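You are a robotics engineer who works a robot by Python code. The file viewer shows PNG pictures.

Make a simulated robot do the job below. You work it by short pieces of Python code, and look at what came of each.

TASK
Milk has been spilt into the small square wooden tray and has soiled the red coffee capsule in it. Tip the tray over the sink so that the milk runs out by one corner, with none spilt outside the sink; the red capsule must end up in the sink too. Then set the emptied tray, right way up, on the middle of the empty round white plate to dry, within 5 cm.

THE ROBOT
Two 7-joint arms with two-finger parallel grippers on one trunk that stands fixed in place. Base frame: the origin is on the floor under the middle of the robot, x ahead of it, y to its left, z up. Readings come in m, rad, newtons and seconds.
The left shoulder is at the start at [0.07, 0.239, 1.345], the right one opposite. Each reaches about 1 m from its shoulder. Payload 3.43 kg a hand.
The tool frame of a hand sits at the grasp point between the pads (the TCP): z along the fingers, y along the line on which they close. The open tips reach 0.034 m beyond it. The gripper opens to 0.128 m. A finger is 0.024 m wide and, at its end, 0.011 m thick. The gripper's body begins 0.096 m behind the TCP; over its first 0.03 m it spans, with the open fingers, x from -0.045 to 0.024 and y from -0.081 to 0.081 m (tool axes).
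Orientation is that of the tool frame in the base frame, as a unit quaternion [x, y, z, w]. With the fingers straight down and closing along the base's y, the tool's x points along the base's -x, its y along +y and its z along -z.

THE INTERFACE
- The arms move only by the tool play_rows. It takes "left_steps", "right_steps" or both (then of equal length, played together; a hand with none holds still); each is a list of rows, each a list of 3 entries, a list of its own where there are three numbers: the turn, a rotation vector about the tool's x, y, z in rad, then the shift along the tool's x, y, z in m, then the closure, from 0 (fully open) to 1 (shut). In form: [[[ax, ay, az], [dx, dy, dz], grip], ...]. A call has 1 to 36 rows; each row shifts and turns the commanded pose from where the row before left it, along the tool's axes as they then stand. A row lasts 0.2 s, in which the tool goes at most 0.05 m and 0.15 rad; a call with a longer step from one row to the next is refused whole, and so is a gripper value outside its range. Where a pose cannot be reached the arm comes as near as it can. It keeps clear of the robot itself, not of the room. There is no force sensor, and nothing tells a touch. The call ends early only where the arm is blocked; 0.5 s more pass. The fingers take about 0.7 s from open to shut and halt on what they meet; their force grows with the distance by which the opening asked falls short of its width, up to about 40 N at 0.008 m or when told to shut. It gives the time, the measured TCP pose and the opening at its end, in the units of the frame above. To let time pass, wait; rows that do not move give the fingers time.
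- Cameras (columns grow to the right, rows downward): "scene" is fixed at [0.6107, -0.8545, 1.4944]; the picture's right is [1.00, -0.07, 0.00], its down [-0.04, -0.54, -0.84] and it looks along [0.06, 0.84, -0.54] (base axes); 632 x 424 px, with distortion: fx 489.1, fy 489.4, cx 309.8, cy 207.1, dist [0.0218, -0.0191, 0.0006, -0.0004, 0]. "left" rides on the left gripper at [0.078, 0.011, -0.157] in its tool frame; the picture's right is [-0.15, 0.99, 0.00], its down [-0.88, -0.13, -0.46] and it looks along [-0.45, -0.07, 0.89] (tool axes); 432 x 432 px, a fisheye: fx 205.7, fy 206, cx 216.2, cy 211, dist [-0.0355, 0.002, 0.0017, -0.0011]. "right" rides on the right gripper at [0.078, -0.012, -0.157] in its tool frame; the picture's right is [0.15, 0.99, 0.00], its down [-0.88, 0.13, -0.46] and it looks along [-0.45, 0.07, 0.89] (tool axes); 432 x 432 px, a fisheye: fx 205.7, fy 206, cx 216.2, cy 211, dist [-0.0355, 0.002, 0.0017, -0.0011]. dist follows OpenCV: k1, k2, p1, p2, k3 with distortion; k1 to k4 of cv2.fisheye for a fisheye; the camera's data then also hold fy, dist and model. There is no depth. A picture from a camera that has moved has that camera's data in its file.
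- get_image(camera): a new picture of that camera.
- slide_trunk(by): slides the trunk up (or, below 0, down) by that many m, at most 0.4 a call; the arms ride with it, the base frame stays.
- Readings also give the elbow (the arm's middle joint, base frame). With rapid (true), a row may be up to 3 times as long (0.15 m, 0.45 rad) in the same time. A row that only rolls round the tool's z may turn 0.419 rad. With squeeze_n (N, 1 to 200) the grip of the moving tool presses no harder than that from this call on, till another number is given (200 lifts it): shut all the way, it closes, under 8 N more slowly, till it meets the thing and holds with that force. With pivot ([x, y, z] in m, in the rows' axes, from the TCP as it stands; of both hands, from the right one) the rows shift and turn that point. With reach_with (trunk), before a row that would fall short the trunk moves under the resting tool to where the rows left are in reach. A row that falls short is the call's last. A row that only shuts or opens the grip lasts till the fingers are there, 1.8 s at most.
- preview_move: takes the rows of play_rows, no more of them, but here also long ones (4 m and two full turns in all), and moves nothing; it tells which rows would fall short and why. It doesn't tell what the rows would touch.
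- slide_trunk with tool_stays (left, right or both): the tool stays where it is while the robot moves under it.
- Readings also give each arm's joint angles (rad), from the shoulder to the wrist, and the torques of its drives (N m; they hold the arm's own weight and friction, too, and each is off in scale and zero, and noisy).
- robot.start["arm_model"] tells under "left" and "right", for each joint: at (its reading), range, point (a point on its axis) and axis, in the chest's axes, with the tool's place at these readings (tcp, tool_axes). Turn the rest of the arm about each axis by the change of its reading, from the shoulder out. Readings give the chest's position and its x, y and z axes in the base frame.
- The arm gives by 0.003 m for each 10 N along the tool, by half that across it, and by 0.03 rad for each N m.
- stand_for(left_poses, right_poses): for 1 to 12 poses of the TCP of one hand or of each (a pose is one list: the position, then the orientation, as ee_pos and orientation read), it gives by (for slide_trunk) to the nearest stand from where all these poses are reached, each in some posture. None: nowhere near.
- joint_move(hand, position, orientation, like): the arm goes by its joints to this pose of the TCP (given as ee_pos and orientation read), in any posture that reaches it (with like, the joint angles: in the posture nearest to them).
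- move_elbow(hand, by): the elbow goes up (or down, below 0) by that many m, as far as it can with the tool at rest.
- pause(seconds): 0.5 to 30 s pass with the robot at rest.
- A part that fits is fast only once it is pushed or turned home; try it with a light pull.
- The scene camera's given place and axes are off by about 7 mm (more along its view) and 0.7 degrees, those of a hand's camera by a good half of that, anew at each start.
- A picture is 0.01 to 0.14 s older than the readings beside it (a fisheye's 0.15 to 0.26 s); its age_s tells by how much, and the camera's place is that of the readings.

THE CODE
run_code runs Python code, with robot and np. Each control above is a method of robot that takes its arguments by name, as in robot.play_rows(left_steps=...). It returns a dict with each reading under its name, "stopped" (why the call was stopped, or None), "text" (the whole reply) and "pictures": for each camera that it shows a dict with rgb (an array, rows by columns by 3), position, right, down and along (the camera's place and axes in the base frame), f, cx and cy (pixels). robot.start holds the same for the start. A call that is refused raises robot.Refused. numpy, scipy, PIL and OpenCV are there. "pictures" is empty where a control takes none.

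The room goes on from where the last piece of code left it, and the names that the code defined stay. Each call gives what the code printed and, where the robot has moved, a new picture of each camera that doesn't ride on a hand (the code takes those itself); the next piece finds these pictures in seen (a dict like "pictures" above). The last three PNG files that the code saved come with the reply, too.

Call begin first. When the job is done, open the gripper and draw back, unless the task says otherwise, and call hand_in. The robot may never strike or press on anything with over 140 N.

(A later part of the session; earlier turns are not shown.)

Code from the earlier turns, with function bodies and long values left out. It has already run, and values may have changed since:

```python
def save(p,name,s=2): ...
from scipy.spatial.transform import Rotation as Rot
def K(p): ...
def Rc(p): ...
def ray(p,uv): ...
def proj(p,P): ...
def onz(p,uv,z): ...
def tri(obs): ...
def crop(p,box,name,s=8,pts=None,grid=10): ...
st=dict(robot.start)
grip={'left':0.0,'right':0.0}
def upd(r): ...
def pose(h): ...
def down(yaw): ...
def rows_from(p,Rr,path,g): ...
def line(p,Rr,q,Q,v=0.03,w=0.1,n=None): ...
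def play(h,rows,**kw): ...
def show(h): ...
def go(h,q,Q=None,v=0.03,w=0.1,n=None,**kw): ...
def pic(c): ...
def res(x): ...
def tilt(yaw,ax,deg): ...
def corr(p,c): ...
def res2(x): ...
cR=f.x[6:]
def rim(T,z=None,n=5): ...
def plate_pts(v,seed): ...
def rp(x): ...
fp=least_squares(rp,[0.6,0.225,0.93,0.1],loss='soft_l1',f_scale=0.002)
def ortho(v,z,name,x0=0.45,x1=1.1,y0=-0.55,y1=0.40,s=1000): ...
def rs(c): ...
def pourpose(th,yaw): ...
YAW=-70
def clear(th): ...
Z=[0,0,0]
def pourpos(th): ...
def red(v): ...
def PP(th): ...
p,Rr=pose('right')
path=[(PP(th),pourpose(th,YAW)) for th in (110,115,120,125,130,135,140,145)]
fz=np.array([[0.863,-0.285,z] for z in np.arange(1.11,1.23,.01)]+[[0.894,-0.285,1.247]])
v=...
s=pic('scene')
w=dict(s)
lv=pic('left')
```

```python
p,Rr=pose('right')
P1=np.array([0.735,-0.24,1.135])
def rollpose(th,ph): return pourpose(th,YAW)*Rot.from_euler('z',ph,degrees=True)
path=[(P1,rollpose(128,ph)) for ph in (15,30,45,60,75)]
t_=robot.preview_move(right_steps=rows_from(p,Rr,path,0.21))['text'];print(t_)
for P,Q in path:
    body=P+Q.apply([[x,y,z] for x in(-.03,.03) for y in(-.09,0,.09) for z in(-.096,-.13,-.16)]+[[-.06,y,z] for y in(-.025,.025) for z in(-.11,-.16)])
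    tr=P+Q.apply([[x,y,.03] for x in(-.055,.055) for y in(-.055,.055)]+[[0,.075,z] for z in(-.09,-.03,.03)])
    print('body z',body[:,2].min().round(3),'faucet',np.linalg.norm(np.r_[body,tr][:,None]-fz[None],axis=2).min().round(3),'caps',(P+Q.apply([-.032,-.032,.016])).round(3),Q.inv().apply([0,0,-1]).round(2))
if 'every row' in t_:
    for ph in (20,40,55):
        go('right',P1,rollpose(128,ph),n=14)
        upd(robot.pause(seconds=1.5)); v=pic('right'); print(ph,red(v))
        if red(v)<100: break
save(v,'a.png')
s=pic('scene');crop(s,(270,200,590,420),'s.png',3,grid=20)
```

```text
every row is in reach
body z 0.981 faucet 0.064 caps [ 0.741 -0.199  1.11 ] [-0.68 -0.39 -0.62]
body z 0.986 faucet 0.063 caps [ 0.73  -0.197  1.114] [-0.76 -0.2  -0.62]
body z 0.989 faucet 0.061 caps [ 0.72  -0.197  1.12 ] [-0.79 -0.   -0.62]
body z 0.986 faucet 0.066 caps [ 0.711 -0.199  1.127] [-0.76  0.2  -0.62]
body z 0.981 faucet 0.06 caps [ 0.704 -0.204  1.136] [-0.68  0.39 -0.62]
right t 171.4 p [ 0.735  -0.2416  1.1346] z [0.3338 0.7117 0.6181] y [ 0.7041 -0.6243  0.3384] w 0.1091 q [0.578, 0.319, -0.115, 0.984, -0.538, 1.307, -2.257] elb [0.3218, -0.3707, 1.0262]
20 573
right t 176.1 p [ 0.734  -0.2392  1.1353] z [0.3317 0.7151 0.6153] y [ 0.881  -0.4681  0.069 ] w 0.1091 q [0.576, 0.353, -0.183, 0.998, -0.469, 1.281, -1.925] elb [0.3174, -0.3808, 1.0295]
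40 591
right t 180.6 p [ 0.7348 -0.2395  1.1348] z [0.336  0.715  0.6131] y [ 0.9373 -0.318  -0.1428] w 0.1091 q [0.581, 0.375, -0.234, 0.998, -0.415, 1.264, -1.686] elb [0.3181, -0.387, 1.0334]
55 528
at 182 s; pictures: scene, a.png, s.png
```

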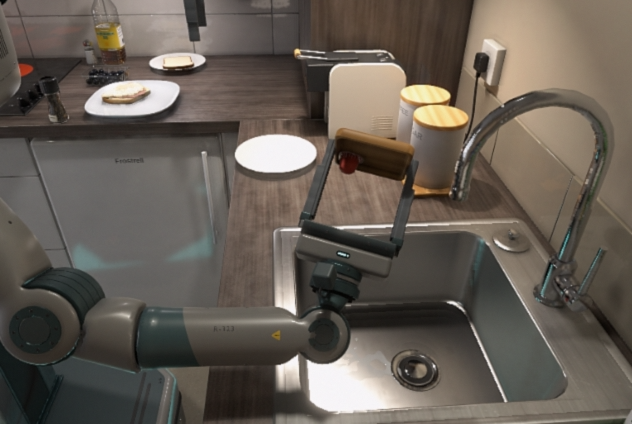

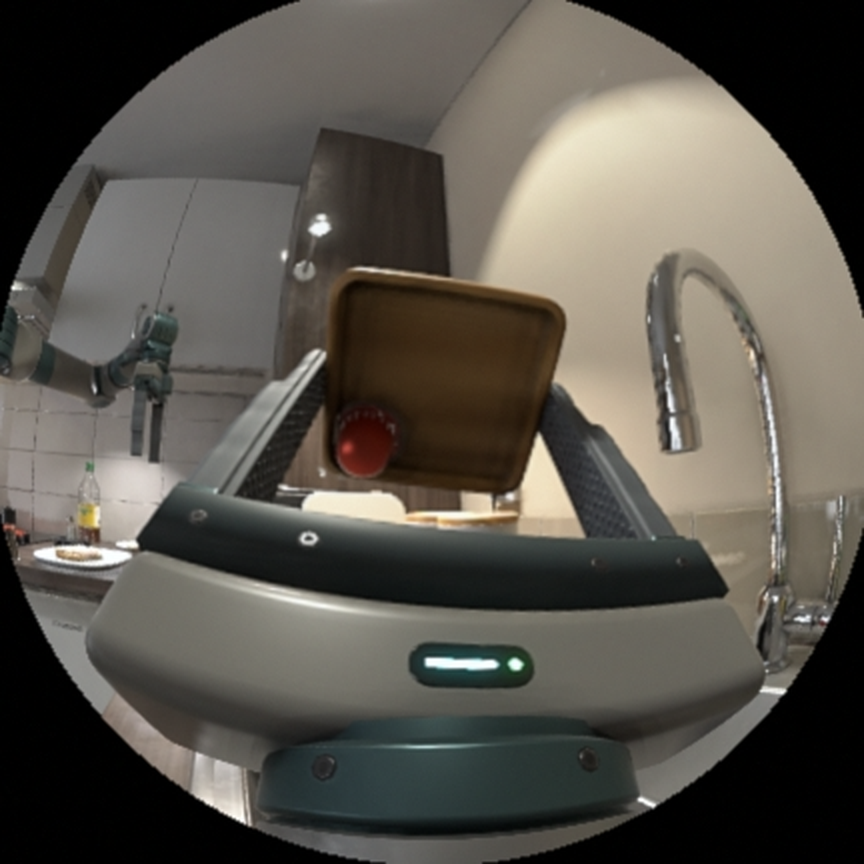

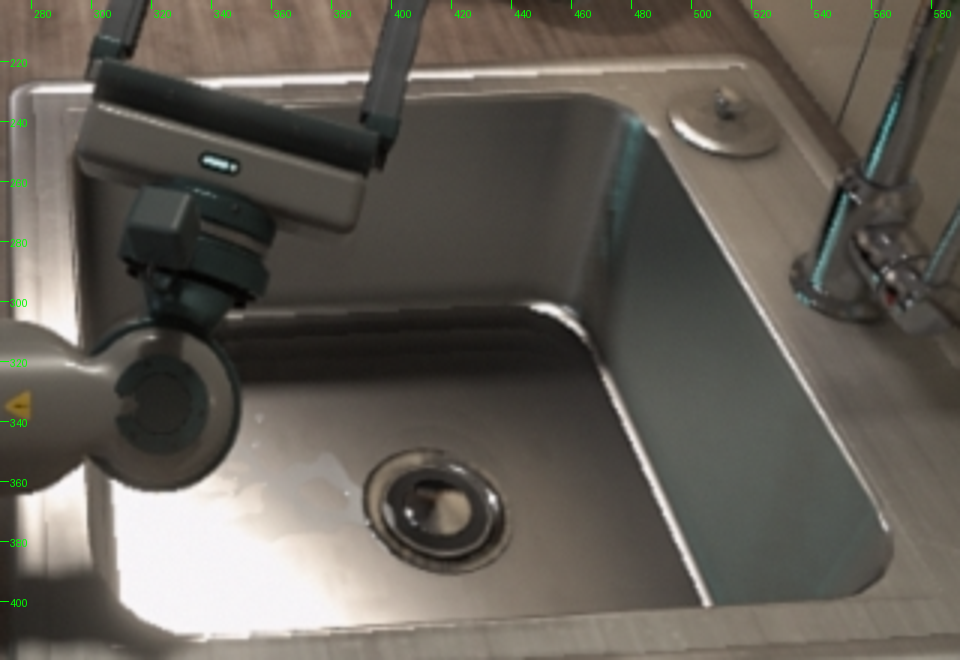

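```python
p,Rr=pose('right')
P1=np.array([0.742,-0.24,1.135])
path=[(P1,rollpose(128,ph)) for ph in (70,85,100)]
t_=robot.preview_move(right_steps=rows_from(p,Rr,path,0.21))['text'];print(t_)
for P,Q in path:
    body=P+Q.apply([[x,y,z] for x in(-.03,.03) for y in(-.09,0,.09) for z in(-.096,-.13,-.16)]+[[-.06,y,z] for y in(-.025,.025) for z in(-.11,-.16)]+[[.1,0,-.16]])
    tr=P+Q.apply([[x,y,.03] for x in(-.055,.055) for y in(-.055,.055)]+[[0,.075,z] for z in(-.09,-.03,.03)])
    print('body z',body[:,2].min().round(3),'faucet',np.linalg.norm(np.r_[body,tr][:,None]-fz[None],axis=2).min().round(3),'caps',(P+Q.apply([-.032,-.032,.016])).round(3),Q.inv().apply([0,0,-1]).round(2))
if 'every row' in t_:
    for ph in (70,85,100):
        go('right',P1,rollpose(128,ph),n=12)
        upd(robot.pause(seconds=1.5)); v=pic('right'); print(ph,red(v))
        if red(v)<100: break
save(v,'a.png')
s=pic('scene');crop(s,(270,200,590,420),'s.png',3,grid=20)
```

```text
every row is in reach
body z 0.985 faucet 0.056 caps [ 0.713 -0.202  1.133] [-0.71  0.33 -0.62]
body z 0.973 faucet 0.052 caps [ 0.707 -0.207  1.142] [-0.6   0.51 -0.62]
body z 0.965 faucet 0.056 caps [ 0.705 -0.214  1.151] [-0.45  0.65 -0.62]
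right t 185.0 p [ 0.7425 -0.241   1.1356] z [0.3341 0.7147 0.6145] y [ 0.9318 -0.1522 -0.3295] w 0.1091 q [0.614, 0.389, -0.286, 0.953, -0.368, 1.276, -1.464] elb [0.3261, -0.3939, 1.0418]
70 512
right t 189.1 p [ 0.7403 -0.2394  1.1351] z [0.3297 0.7164 0.6149] y [ 0.8611  0.0388 -0.5069] w 0.1091 q [0.62, 0.41, -0.339, 0.955, -0.314, 1.271, -1.223] elb [0.3262, -0.401, 1.0439]
85 694
right t 193.5 p [ 0.7428 -0.2406  1.1353] z [0.3363 0.7141 0.614 ] y [ 0.7319  0.2121 -0.6476] w 0.1091 q [0.63, 0.428, -0.389, 0.951, -0.262, 1.257, -0.99] elb [0.3236, -0.4067, 1.049]
100 571
at 195 s; pictures: scene, a.png, s.png
```

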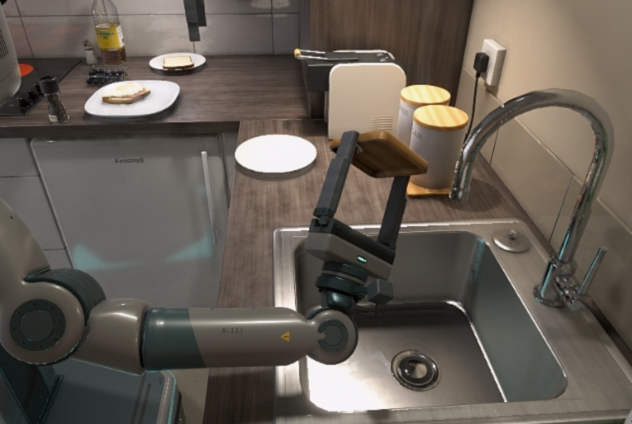

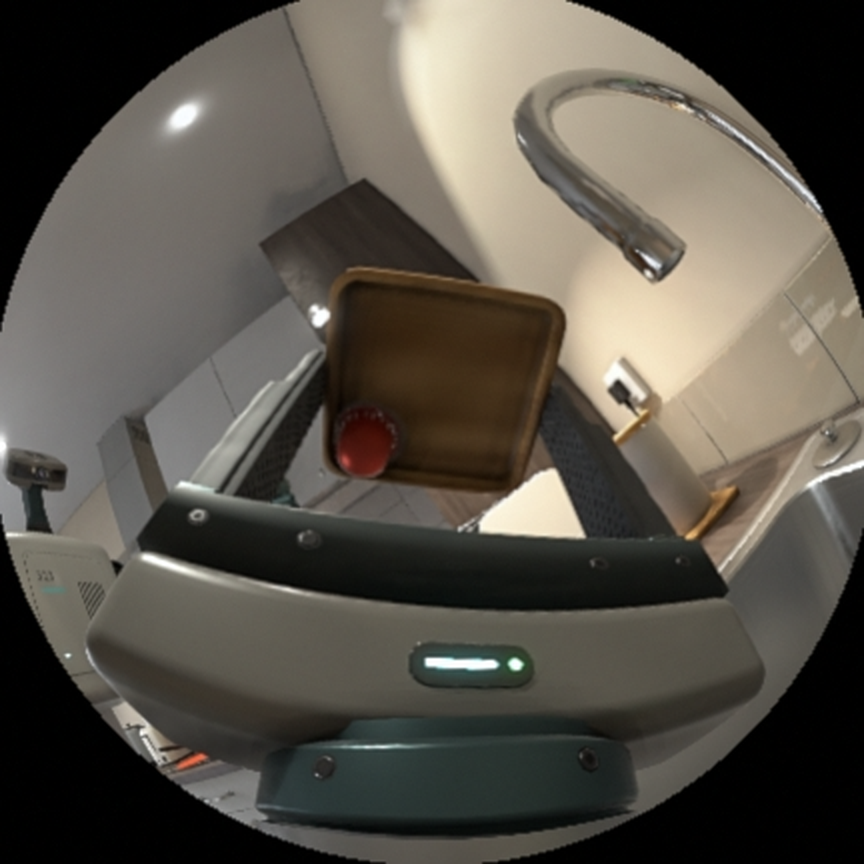

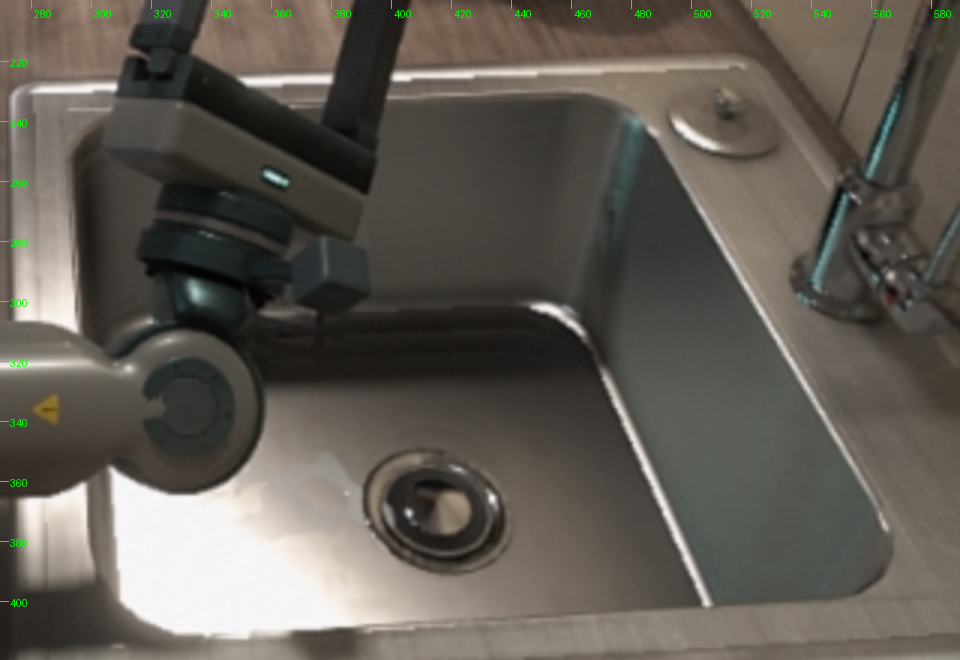

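```python
go('right',[0.742,-0.24,1.195],rollpose(128,65),n=16)
p,Rr=pose('right'); dn=Rr.inv().apply([0,0,-1])
a_=0.06
rows=[[Z,(dn*a_).tolist(),0.21],[Z,(-dn*a_).tolist(),0.21],[Z,(dn*a_).tolist(),0.21],[Z,(-dn*a_).tolist(),0.21],[Z,Z,0.21]]
t0=st['t']; r=play('right',rows,rapid=True); print(st['t']-t0); show('right')
upd(robot.pause(seconds=1.0)); v=pic('right'); print(red(v))
save(v,'a.png')
s=pic('scene');crop(s,(270,200,590,420),'s.png',3,grid=20)
```

```text
right t 198.8 p [ 0.7419 -0.2403  1.1952] z [0.3345 0.7126 0.6166] y [ 0.9399 -0.2052 -0.2728] w 0.1091 q [0.607, 0.415, -0.251, 1.131, -0.396, 1.138, -1.436] elb [0.3208, -0.4043, 1.0435]
1.6999999999999886
right t 200.5 p [ 0.7417 -0.2407  1.1952] z [0.3376 0.7098 0.6182] y [ 0.9389 -0.207  -0.275 ] w 0.1091 q [0.607, 0.422, -0.262, 1.134, -0.384, 1.133, -1.445] elb [0.3196, -0.4068, 1.0444]
554
at 201 s; pictures: scene, a.png, s.png
```

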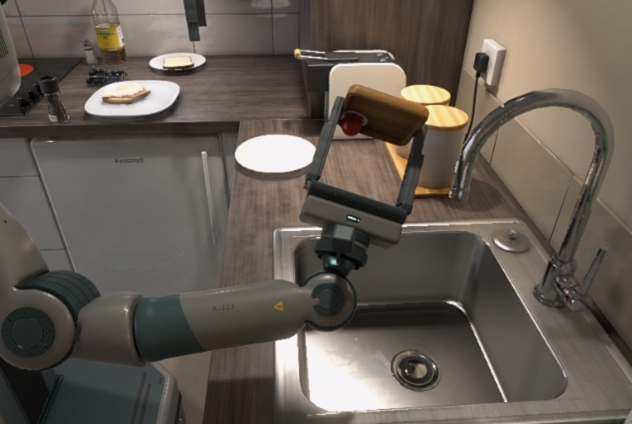

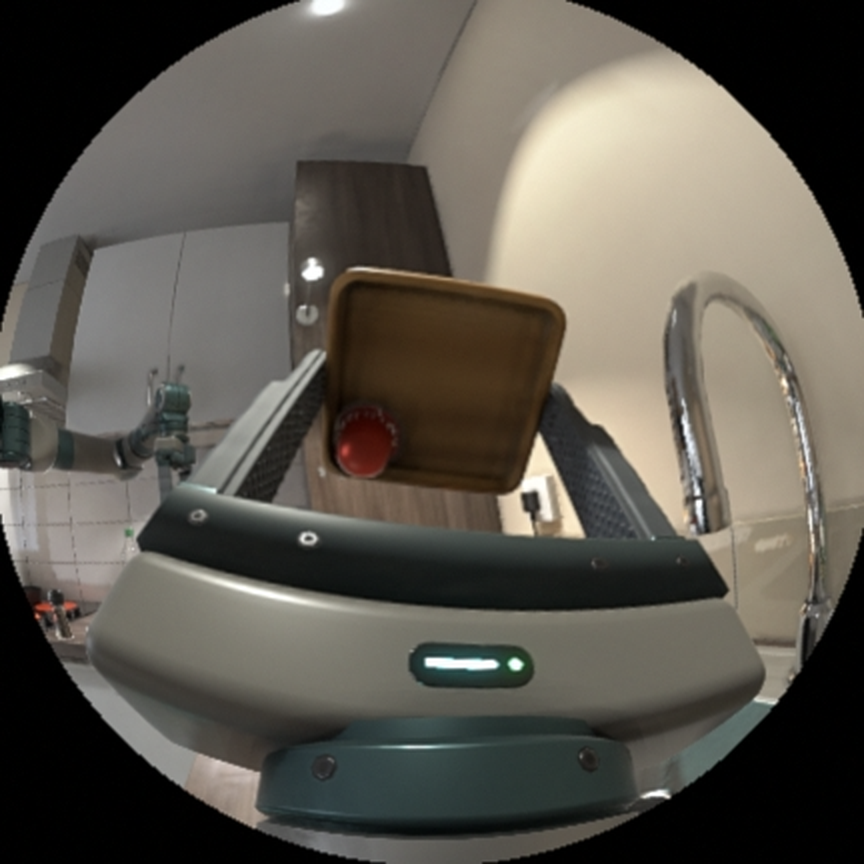

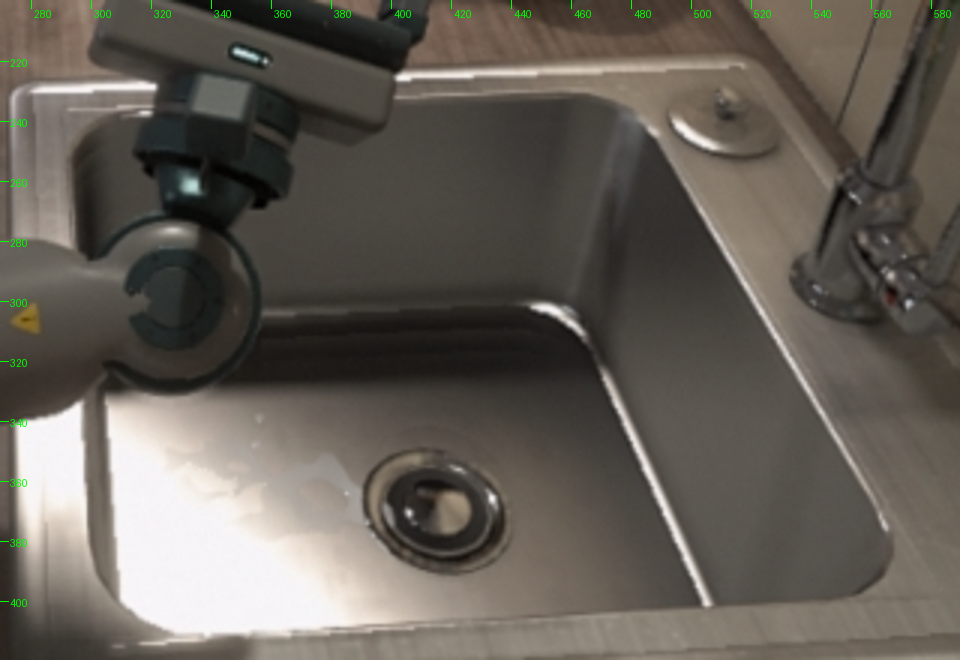

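```python
def check(P,Q):
    body=P+Q.apply([[x,y,z] for x in(-.03,.03) for y in(-.09,0,.09) for z in(-.096,-.13,-.16)]+[[-.06,y,z] for y in(-.025,.025) for z in(-.11,-.16)]+[[.1,y,z] for y in(-.035,.01) for z in (-.14,-.18)])
    tr=P+Q.apply([[x,y,.03] for x in(-.055,.055) for y in(-.055,.055)]+[[0,y,z] for z in(-.09,-.03,.03) for y in(-.075,.075)])
    return float(body[:,2].min().round(3)),float(np.linalg.norm(np.r_[body,tr][:,None]-fz[None],axis=2).min().round(3))
p,Rr=pose('right')
P2=np.array([0.742,-0.215,1.0])
path=[(np.array([0.74,-0.225,1.08]),rollpose(95,65)),(P2,rollpose(65,65))]+[(P2,rollpose(65,ph)) for ph in (100,140,180)]
t_=robot.preview_move(right_steps=rows_from(p,Rr,path,0.21))['text'];print(t_,[check(*a) for a in path])
if 'every row' in t_:
    for P,Q in path:
        go('right',P,Q,w=0.07); upd(robot.pause(seconds=0.7)); v=pic('right'); print(red(v))
        if red(v)<100: break
save(v,'a.png')
s=pic('scene');crop(s,(270,200,590,420),'s.png',3,grid=20)
```

```text
every row is in reach [(1.001, 0.073), (0.987, 0.113), (0.958, 0.107), (0.957, 0.108), (0.964, 0.085)]
right t 204.6 p [ 0.7422 -0.2269  1.0778] z [0.4166 0.9049 0.0871] y [ 0.8677 -0.3672 -0.3352] w 0.1091 q [0.63, 0.623, -0.531, 1.203, -0.689, 0.967, -1.274] elb [0.3016, -0.4758, 1.0771]
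600
right t 208.9 p [ 0.7412 -0.2123  1.    ] z [ 0.3796  0.825  -0.4187] y [ 0.7922 -0.5236 -0.3136] w 0.1091 q [0.817, 0.74, -0.909, 1.295, -1.084, 0.812, -0.869] elb [0.3281, -0.5076, 1.1382]
700
right t 212.5 p [ 0.7439 -0.2143  1.0008] z [ 0.3842  0.8205 -0.4233] y [ 0.3768 -0.5579 -0.7394] w 0.1091 q [0.881, 0.77, -1.033, 1.292, -0.988, 0.756, -0.298] elb [0.3325, -0.5165, 1.1553]
634
right t 216.9 p [ 0.7416 -0.2162  0.9993] z [ 0.3848  0.8191 -0.4254] y [-0.2619 -0.3451 -0.9013] w 0.1091 q [0.939, 0.796, -1.157, 1.297, -0.873, 0.703, 0.347] elb [0.3374, -0.5241, 1.1715]
661
right t 221.3 p [ 0.7427 -0.2154  1.0013] z [ 0.3875  0.8213 -0.4188] y [-0.7651  0.0331 -0.643 ] w 0.1091 q [1.011, 0.813, -1.293, 1.299, -0.738, 0.649, 0.967] elb [0.3432, -0.5293, 1.1895]
579
at 222 s; pictures: scene, a.png, s.png
```

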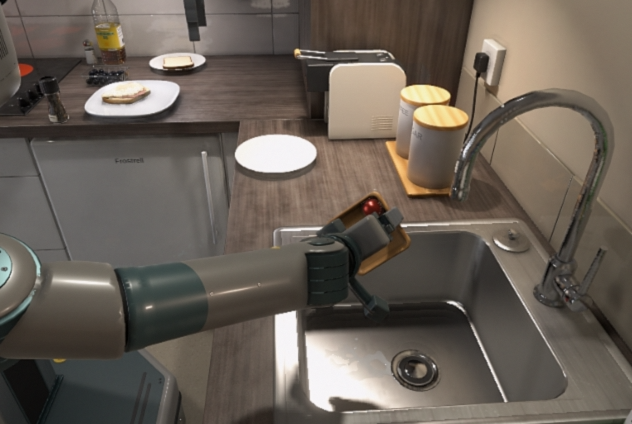

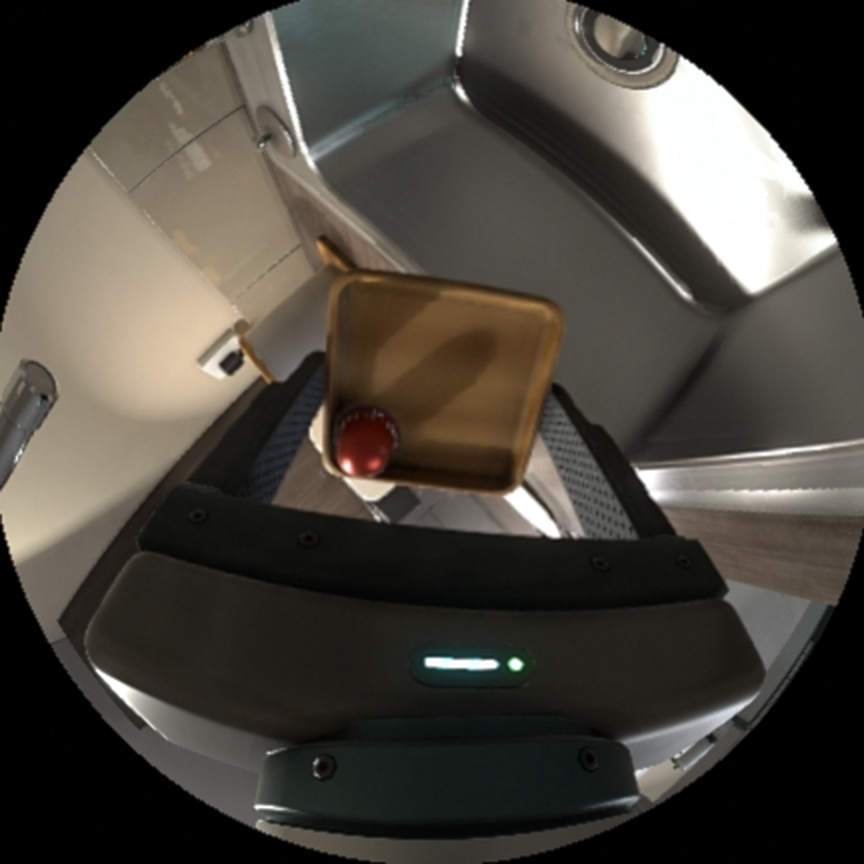

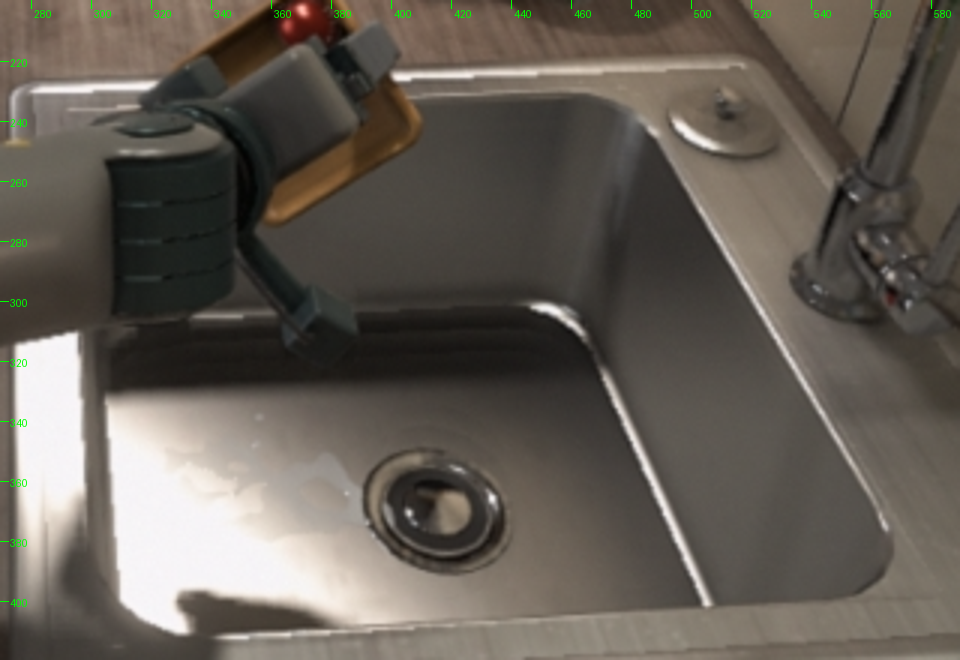

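```python
PH=np.array([0.755,-0.205,1.02]); QH=rollpose(40,145)
print(check(PH,QH),[check(PH,rollpose(th,ph)) for th,ph in((55,170),(48,155))], 'x_R',QH.apply([1,0,0]).round(2),'y_R',QH.apply([0,1,0]).round(2))
go('right',PH,QH,w=0.07)
e=np.radians(22)
RLrel=Rot.from_matrix(np.array([[np.sin(e),0,-np.cos(e)],[0,1,0],[np.cos(e),0,np.sin(e)]]).T)
def lpose(tip):
    p,Rr=pose('right'); Q=Rr*RLrel
    return p+Rr.apply(tip)-Q.apply([0,0,0.034]),Q
for tip in ([-0.024,-0.032,0.008],[-0.12,-0.032,-0.02]):
    P,Q=lpose(tip); print(P.round(3),Q.apply([0,0,1]).round(2),Q.apply([1,0,0]).round(2),'wrist',(P-Q.apply([0,0,.236])).round(3))
    print(robot.stand_for(left_poses=[list(P)+list(Q.as_quat())])['text'])
    print('low',(P+Q.apply([[x,y,z] for x in(-.06,.03) for y in(-.09,.09) for z in(-.096,-.16)]))[:,2].min())
p,Rr=pose('left')
print(robot.preview_move(left_steps=rows_from(p,Rr,[(np.array([0.5,0.1,1.15]),Q),(P,Q)],0))['text'])
v=pic('right');crop(v,(135,150,250,260),'a.png',8)
```

```text
(1.033, 0.057) [(1.001, 0.059), (1.014, 0.073)] x_R [ 0.84 -0.54 -0.11] y_R [-0.48 -0.61 -0.63]
right t 225.8 p [ 0.7541 -0.205   1.0192] z [ 0.272   0.5825 -0.7659] y [-0.4752 -0.6108 -0.6333] w 0.1091 q [1.344, 0.744, -1.587, 1.34, -1.229, 0.792, 0.988] elb [0.3999, -0.5065, 1.27]
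[ 0.722 -0.158  1.049] [ 0.88 -0.28 -0.39] [ 0.06 -0.74  0.67] wrist [ 0.514 -0.093  1.141]
by: 0.0
low 0.9895074493946721
[ 0.634 -0.123  1.081] [ 0.88 -0.28 -0.39] [ 0.06 -0.74  0.67] wrist [ 0.426 -0.057  1.173]
by: 0.0
low 1.0215747534497674
left hand would fall short: row 1, 2 (row 1: joint 4 at its end (1 is at the shoulder); short by 0.153 m and 1.03 rad; another posture of the arm reaches the last pose; with reach_with the robot looks for a place from which the rows are in reach)
at 226 s; pictures: scene, a.png
```

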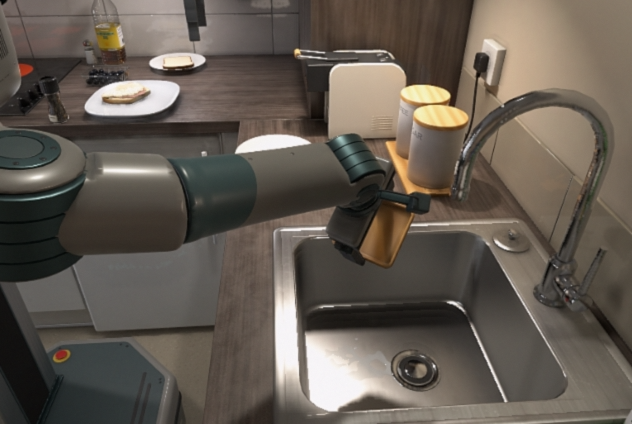

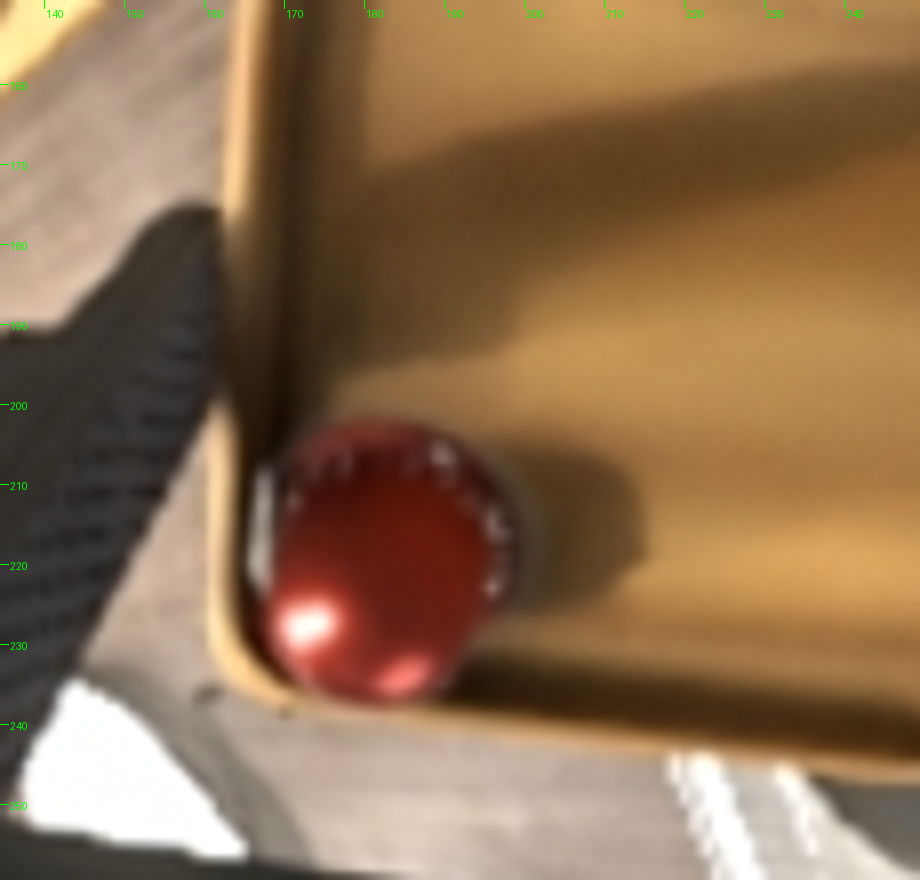

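```python
P,Q=lpose([-0.13,-0.032,-0.02])
p,Rr=pose('left')
path=[(np.array([0.52,0.25,1.15]),down(55)),(np.array([0.58,0.12,1.10]),down(110)),(np.array([0.63,0.0,1.10]),Q),(P,Q),lpose([-0.024,-0.032,0.008])]
t_=robot.preview_move(left_steps=rows_from(p,Rr,path,0))['text'];print(t_)
print(np.degrees((down(110).inv()*Q).as_rotvec()))
if 'every row' in t_:
    grip['left']=0.0
    for a in path[:3]: go('left',*a,v=0.035,w=0.12)
    lv=pic('left');save(lv,'l.png')
```

```text
left hand would fall short: row 3, 4 (row 3: joint 5 at its end (1 is at the shoulder); short by 0.018 m and 0.157 rad; another posture of the arm reaches the last pose; with reach_with the robot looks for a place from which the rows are in reach)
[49.81879757 45.0060806  -7.88170423]
at 226 s; pictures: scene
```

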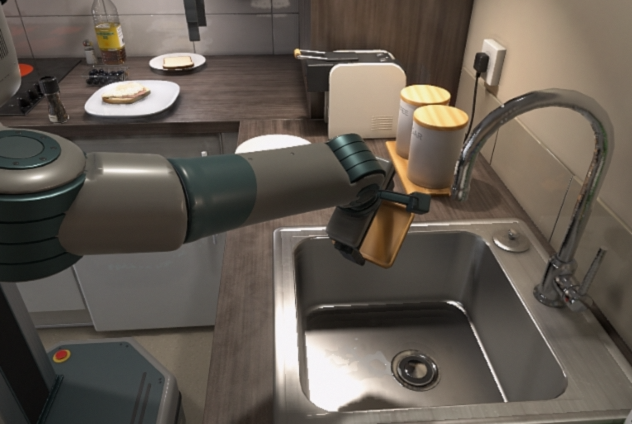

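```python
PH=np.array([0.75,-0.215,1.0]); QH=rollpose(40,167); print(check(PH,QH))
go('right',PH,QH,w=0.07)
P,Q=lpose([-0.13,-0.032,-0.02]); print(P,Q.apply([0,0,1]),Q.apply([1,0,0]))
p,Rr=pose('left')
path=[(np.array([0.52,0.25,1.15]),down(45)),(np.array([0.58,0.12,1.12]),down(85)),(np.array([0.64,0.0,1.11]),Q),(P,Q),lpose([-0.024,-0.032,0.008])]
t_=robot.preview_move(left_steps=rows_from(p,Rr,path,0))['text'];print(t_)
if 'every row' in t_:
    for a in path[:3]: go('left',*a,v=0.035,w=0.12)
    lv=pic('left');save(lv,'l.png')
```

```text
(1.014, 0.059)
right t 227.9 p [ 0.7504 -0.2142  1.    ] z [ 0.269   0.5795 -0.7693] y [-0.7552 -0.3687 -0.5419] w 0.1091 q [1.337, 0.749, -1.628, 1.326, -1.194, 0.763, 1.326] elb [0.3955, -0.5069, 1.2709]
[ 0.66921662 -0.10398281  1.09719671] [ 0.65495862 -0.4567441  -0.60200834] [-0.02551762 -0.80957433  0.58646249]
every row is in reach
left t 230.5 p [0.5217 0.2478 1.148 ] z [-0.0026  0.0011 -1.    ] y [-0.7106  0.7036  0.0026] w 0.1281 q [1.583, 0.887, -1.482, 2.093, -1.517, 1.651, -1.143] elb [0.3657, 0.5521, 1.3578]
left t 233.8 p [0.5789 0.1218 1.1217] z [-1.0e-04 -2.8e-03 -1.0e+00] y [-9.96e-01  8.90e-02 -1.00e-04] w 0.1281 q [1.539, 0.555, -1.503, 1.855, -1.585, 1.623, -0.361] elb [0.4487, 0.4377, 1.3454]
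left t 237.0 p [ 6.3940e-01 -5.0000e-04  1.1098e+00] z [ 0.6582 -0.4524 -0.6017] y [-0.7525 -0.3706 -0.5445] w 0.1281 q [1.197, 0.559, -1.395, 2.114, -2.616, 1.15, 0.271] elb [0.4273, 0.4397, 1.2197]
at 237 s; pictures: scene, l.png
```

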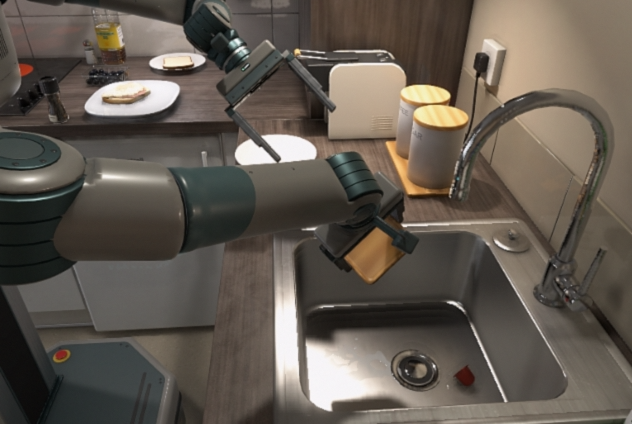

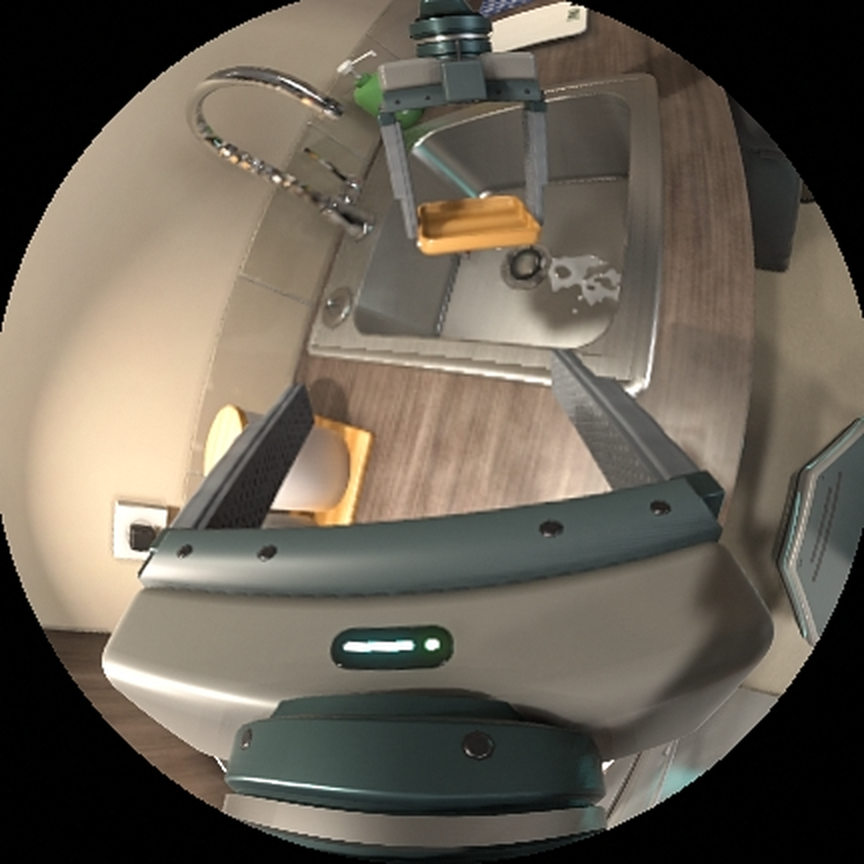

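```python
v=pic('right');crop(v,(135,110,300,260),'a.png',6); print(red(v))
lv=pic('left');crop(lv,(140,20,350,220),'l.png',5,grid=20)
s=pic('scene');crop(s,(270,200,590,420),'s.png',3,grid=20)
go('left',[0.58,0.12,1.14],down(85),v=0.035,w=0.12)
go('left',[0.52,0.25,1.17],down(45),v=0.035,w=0.12)
go('left',[0.36,0.46,1.22],down(0),v=0.035,w=0.12)
```

```text
1
left t 241.7 p [0.5806 0.1202 1.1406] z [ 0.0013 -0.0015 -1.    ] y [-0.9958  0.0918 -0.0015] w 0.1281 q [1.585, 0.552, -1.517, 1.848, -1.548, 1.623, -0.363] elb [0.4514, 0.4362, 1.3595]
left t 244.3 p [0.5195 0.2511 1.1695] z [-8.0e-04  1.8e-03 -1.0e+00] y [-0.7043  0.7099  0.0018] w 0.1281 q [1.602, 0.887, -1.447, 2.091, -1.485, 1.689, -1.148] elb [0.3647, 0.5506, 1.3651]
left t 247.9 p [0.3603 0.4577 1.2191] z [ 0.  0. -1.] y [-0.01  1.    0.  ] w 0.1281 q [1.716, 1.553, -1.349, 2.32, -1.316, 1.833, -2.334] elb [0.1105, 0.6657, 1.3634]
at 248 s; pictures: scene, a.png, l.png, s.png
```

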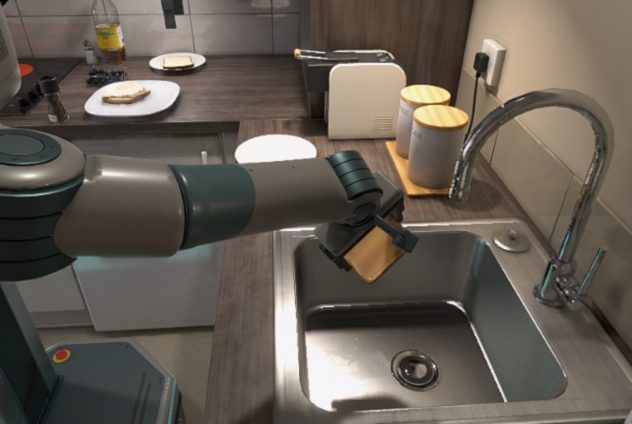

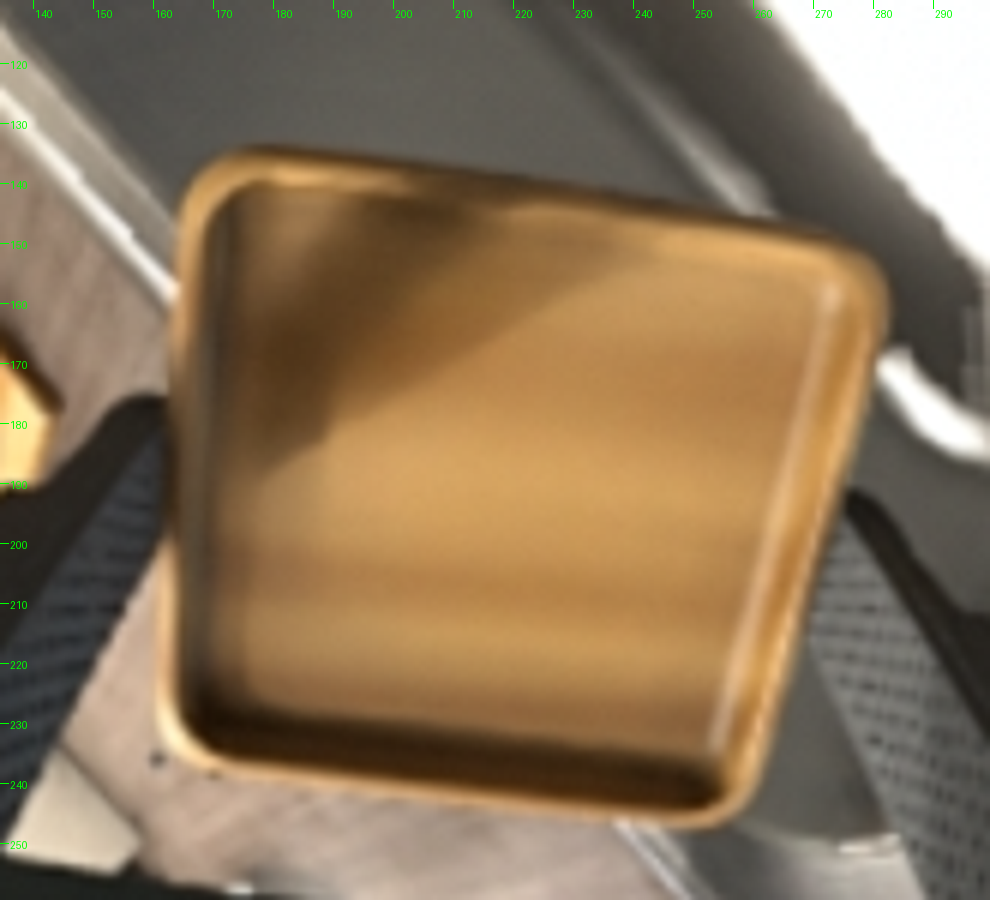

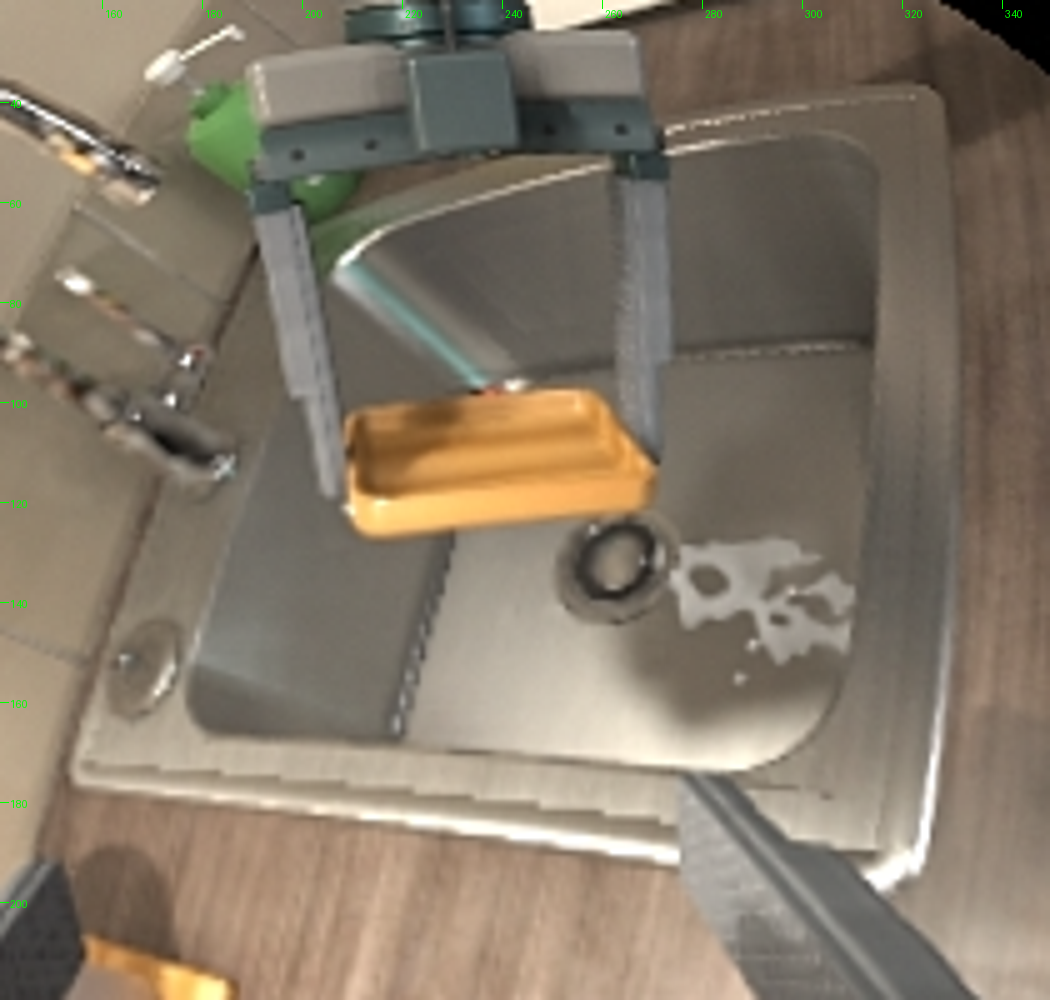

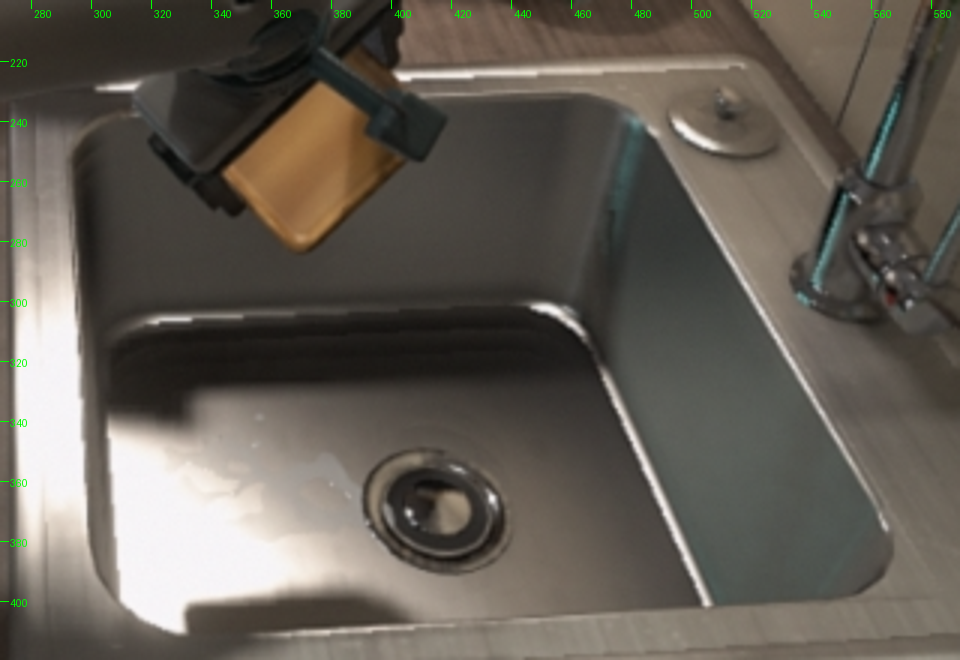

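```python
PH=np.array([0.735,-0.215,1.01])
print([check(PH,rollpose(42,ph)) for ph in range(165,-1,-15)],[check(np.array([0.725,-0.2,1.01]),rollpose(th,0)) for th in(30,20,10,0)])
go('right',PH,rollpose(42,130),w=0.1)
v1=pic('right');save(v1,'a.png')
go('right',PH,rollpose(42,60),w=0.12)
go('right',PH,rollpose(42,0),w=0.12)
go('right',[0.725,-0.2,1.01],down(YAW),w=0.08)
v=pic('right');save(v,'b.png')
```

```text
[(1.019, 0.075), (1.018, 0.088), (1.021, 0.074), (1.018, 0.071), (1.019, 0.076), (1.025, 0.077), (1.034, 0.09), (1.046, 0.076), (1.052, 0.065), (1.046, 0.068), (1.034, 0.068), (1.025, 0.065)] [(1.051, 0.077), (1.071, 0.076), (1.09, 0.083), (1.106, 0.098)]
right t 250.6 p [ 0.7357 -0.215   1.0104] z [ 0.2834  0.607  -0.7424] y [-0.2393 -0.7049 -0.6677] w 0.1091 q [1.304, 0.801, -1.566, 1.41, -1.23, 0.749, 0.721] elb [0.3804, -0.5266, 1.2625]
right t 254.4 p [ 0.7358 -0.2151  1.0099] z [ 0.285   0.6055 -0.743 ] y [ 0.7919 -0.5855 -0.1734] w 0.1091 q [1.22, 0.798, -1.422, 1.41, -1.326, 0.819, -0.475] elb [0.375, -0.5237, 1.2434]
right t 257.8 p [ 0.7353 -0.2151  1.01  ] z [ 0.2867  0.6079 -0.7404] y [0.8611 0.1752 0.4773] w 0.1091 q [1.168, 0.791, -1.339, 1.412, -1.377, 0.857, -1.513] elb [0.3712, -0.5239, 1.23]
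right t 261.8 p [ 0.725  -0.1982  1.0097] z [ 5.0e-04 -2.8e-03 -1.0e+00] y [ 9.385e-01  3.454e-01 -5.000e-04] w 0.1091 q [1.45, 0.485, -1.639, 1.253, -1.635, 1.419, -1.147] elb [0.4596, -0.4166, 1.2996]
at 262 s; pictures: scene, a.png, b.png
```

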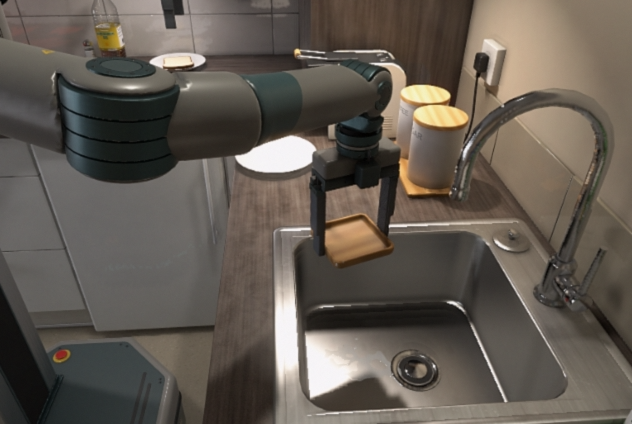

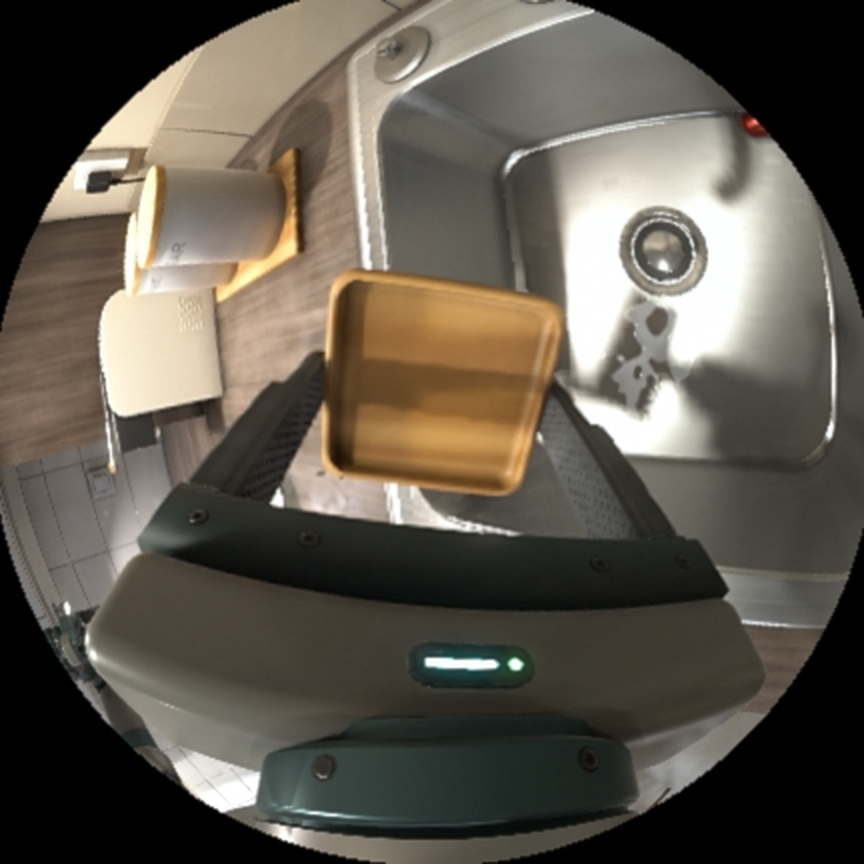

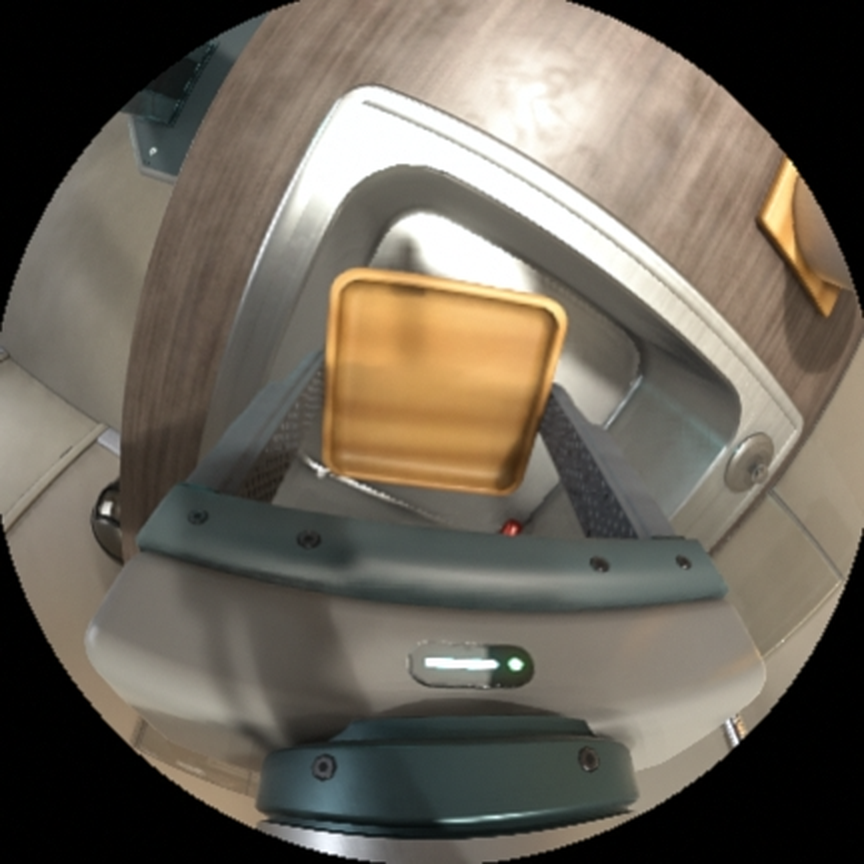

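```python
print('capsule',tri([(corr(v1,cR),(377,62)),(corr(v,cR),(256,264))]))
p,Rr=pose('right')
path=[(np.array([0.601,0.224,1.01]),down(-45)),(np.array([0.601,0.224,0.95]),down(-45))]
t_=robot.preview_move(right_steps=rows_from(p,Rr,path,0.21))['text'];print(t_)
if 'every row' in t_:
    go('right',[0.601,0.224,1.0],down(-45),n=32)
    upd(robot.pause(seconds=0.5))
    v=pic('right'); q=corr(v,cR)
    circ=np.array([[fp.x[0]+fp.x[3]*np.cos(a),fp.x[1]+fp.x[3]*np.sin(a),fp.x[2]] for a in np.linspace(0,6.28,24)])
    crop(q,(100,60,340,290),'a.png',4,proj(q,circ),grid=20)
    s=pic('scene');crop(s,(220,90,340,190),'s.png',8)
```

```text
capsule (array([ 0.9629658 , -0.40706231,  0.75538098]), [0.0017, 0.0017])
every row is in reach
right t 268.7 p [0.5997 0.2218 1.0005] z [-0.0034 -0.0029 -1.    ] y [ 0.7061  0.7081 -0.0045] w 0.1091 q [1.422, -0.283, -1.674, 0.97, -1.653, 1.442, -1.089] elb [0.4674, -0.0916, 1.2865]
at 269 s; pictures: scene, a.png, s.png
```

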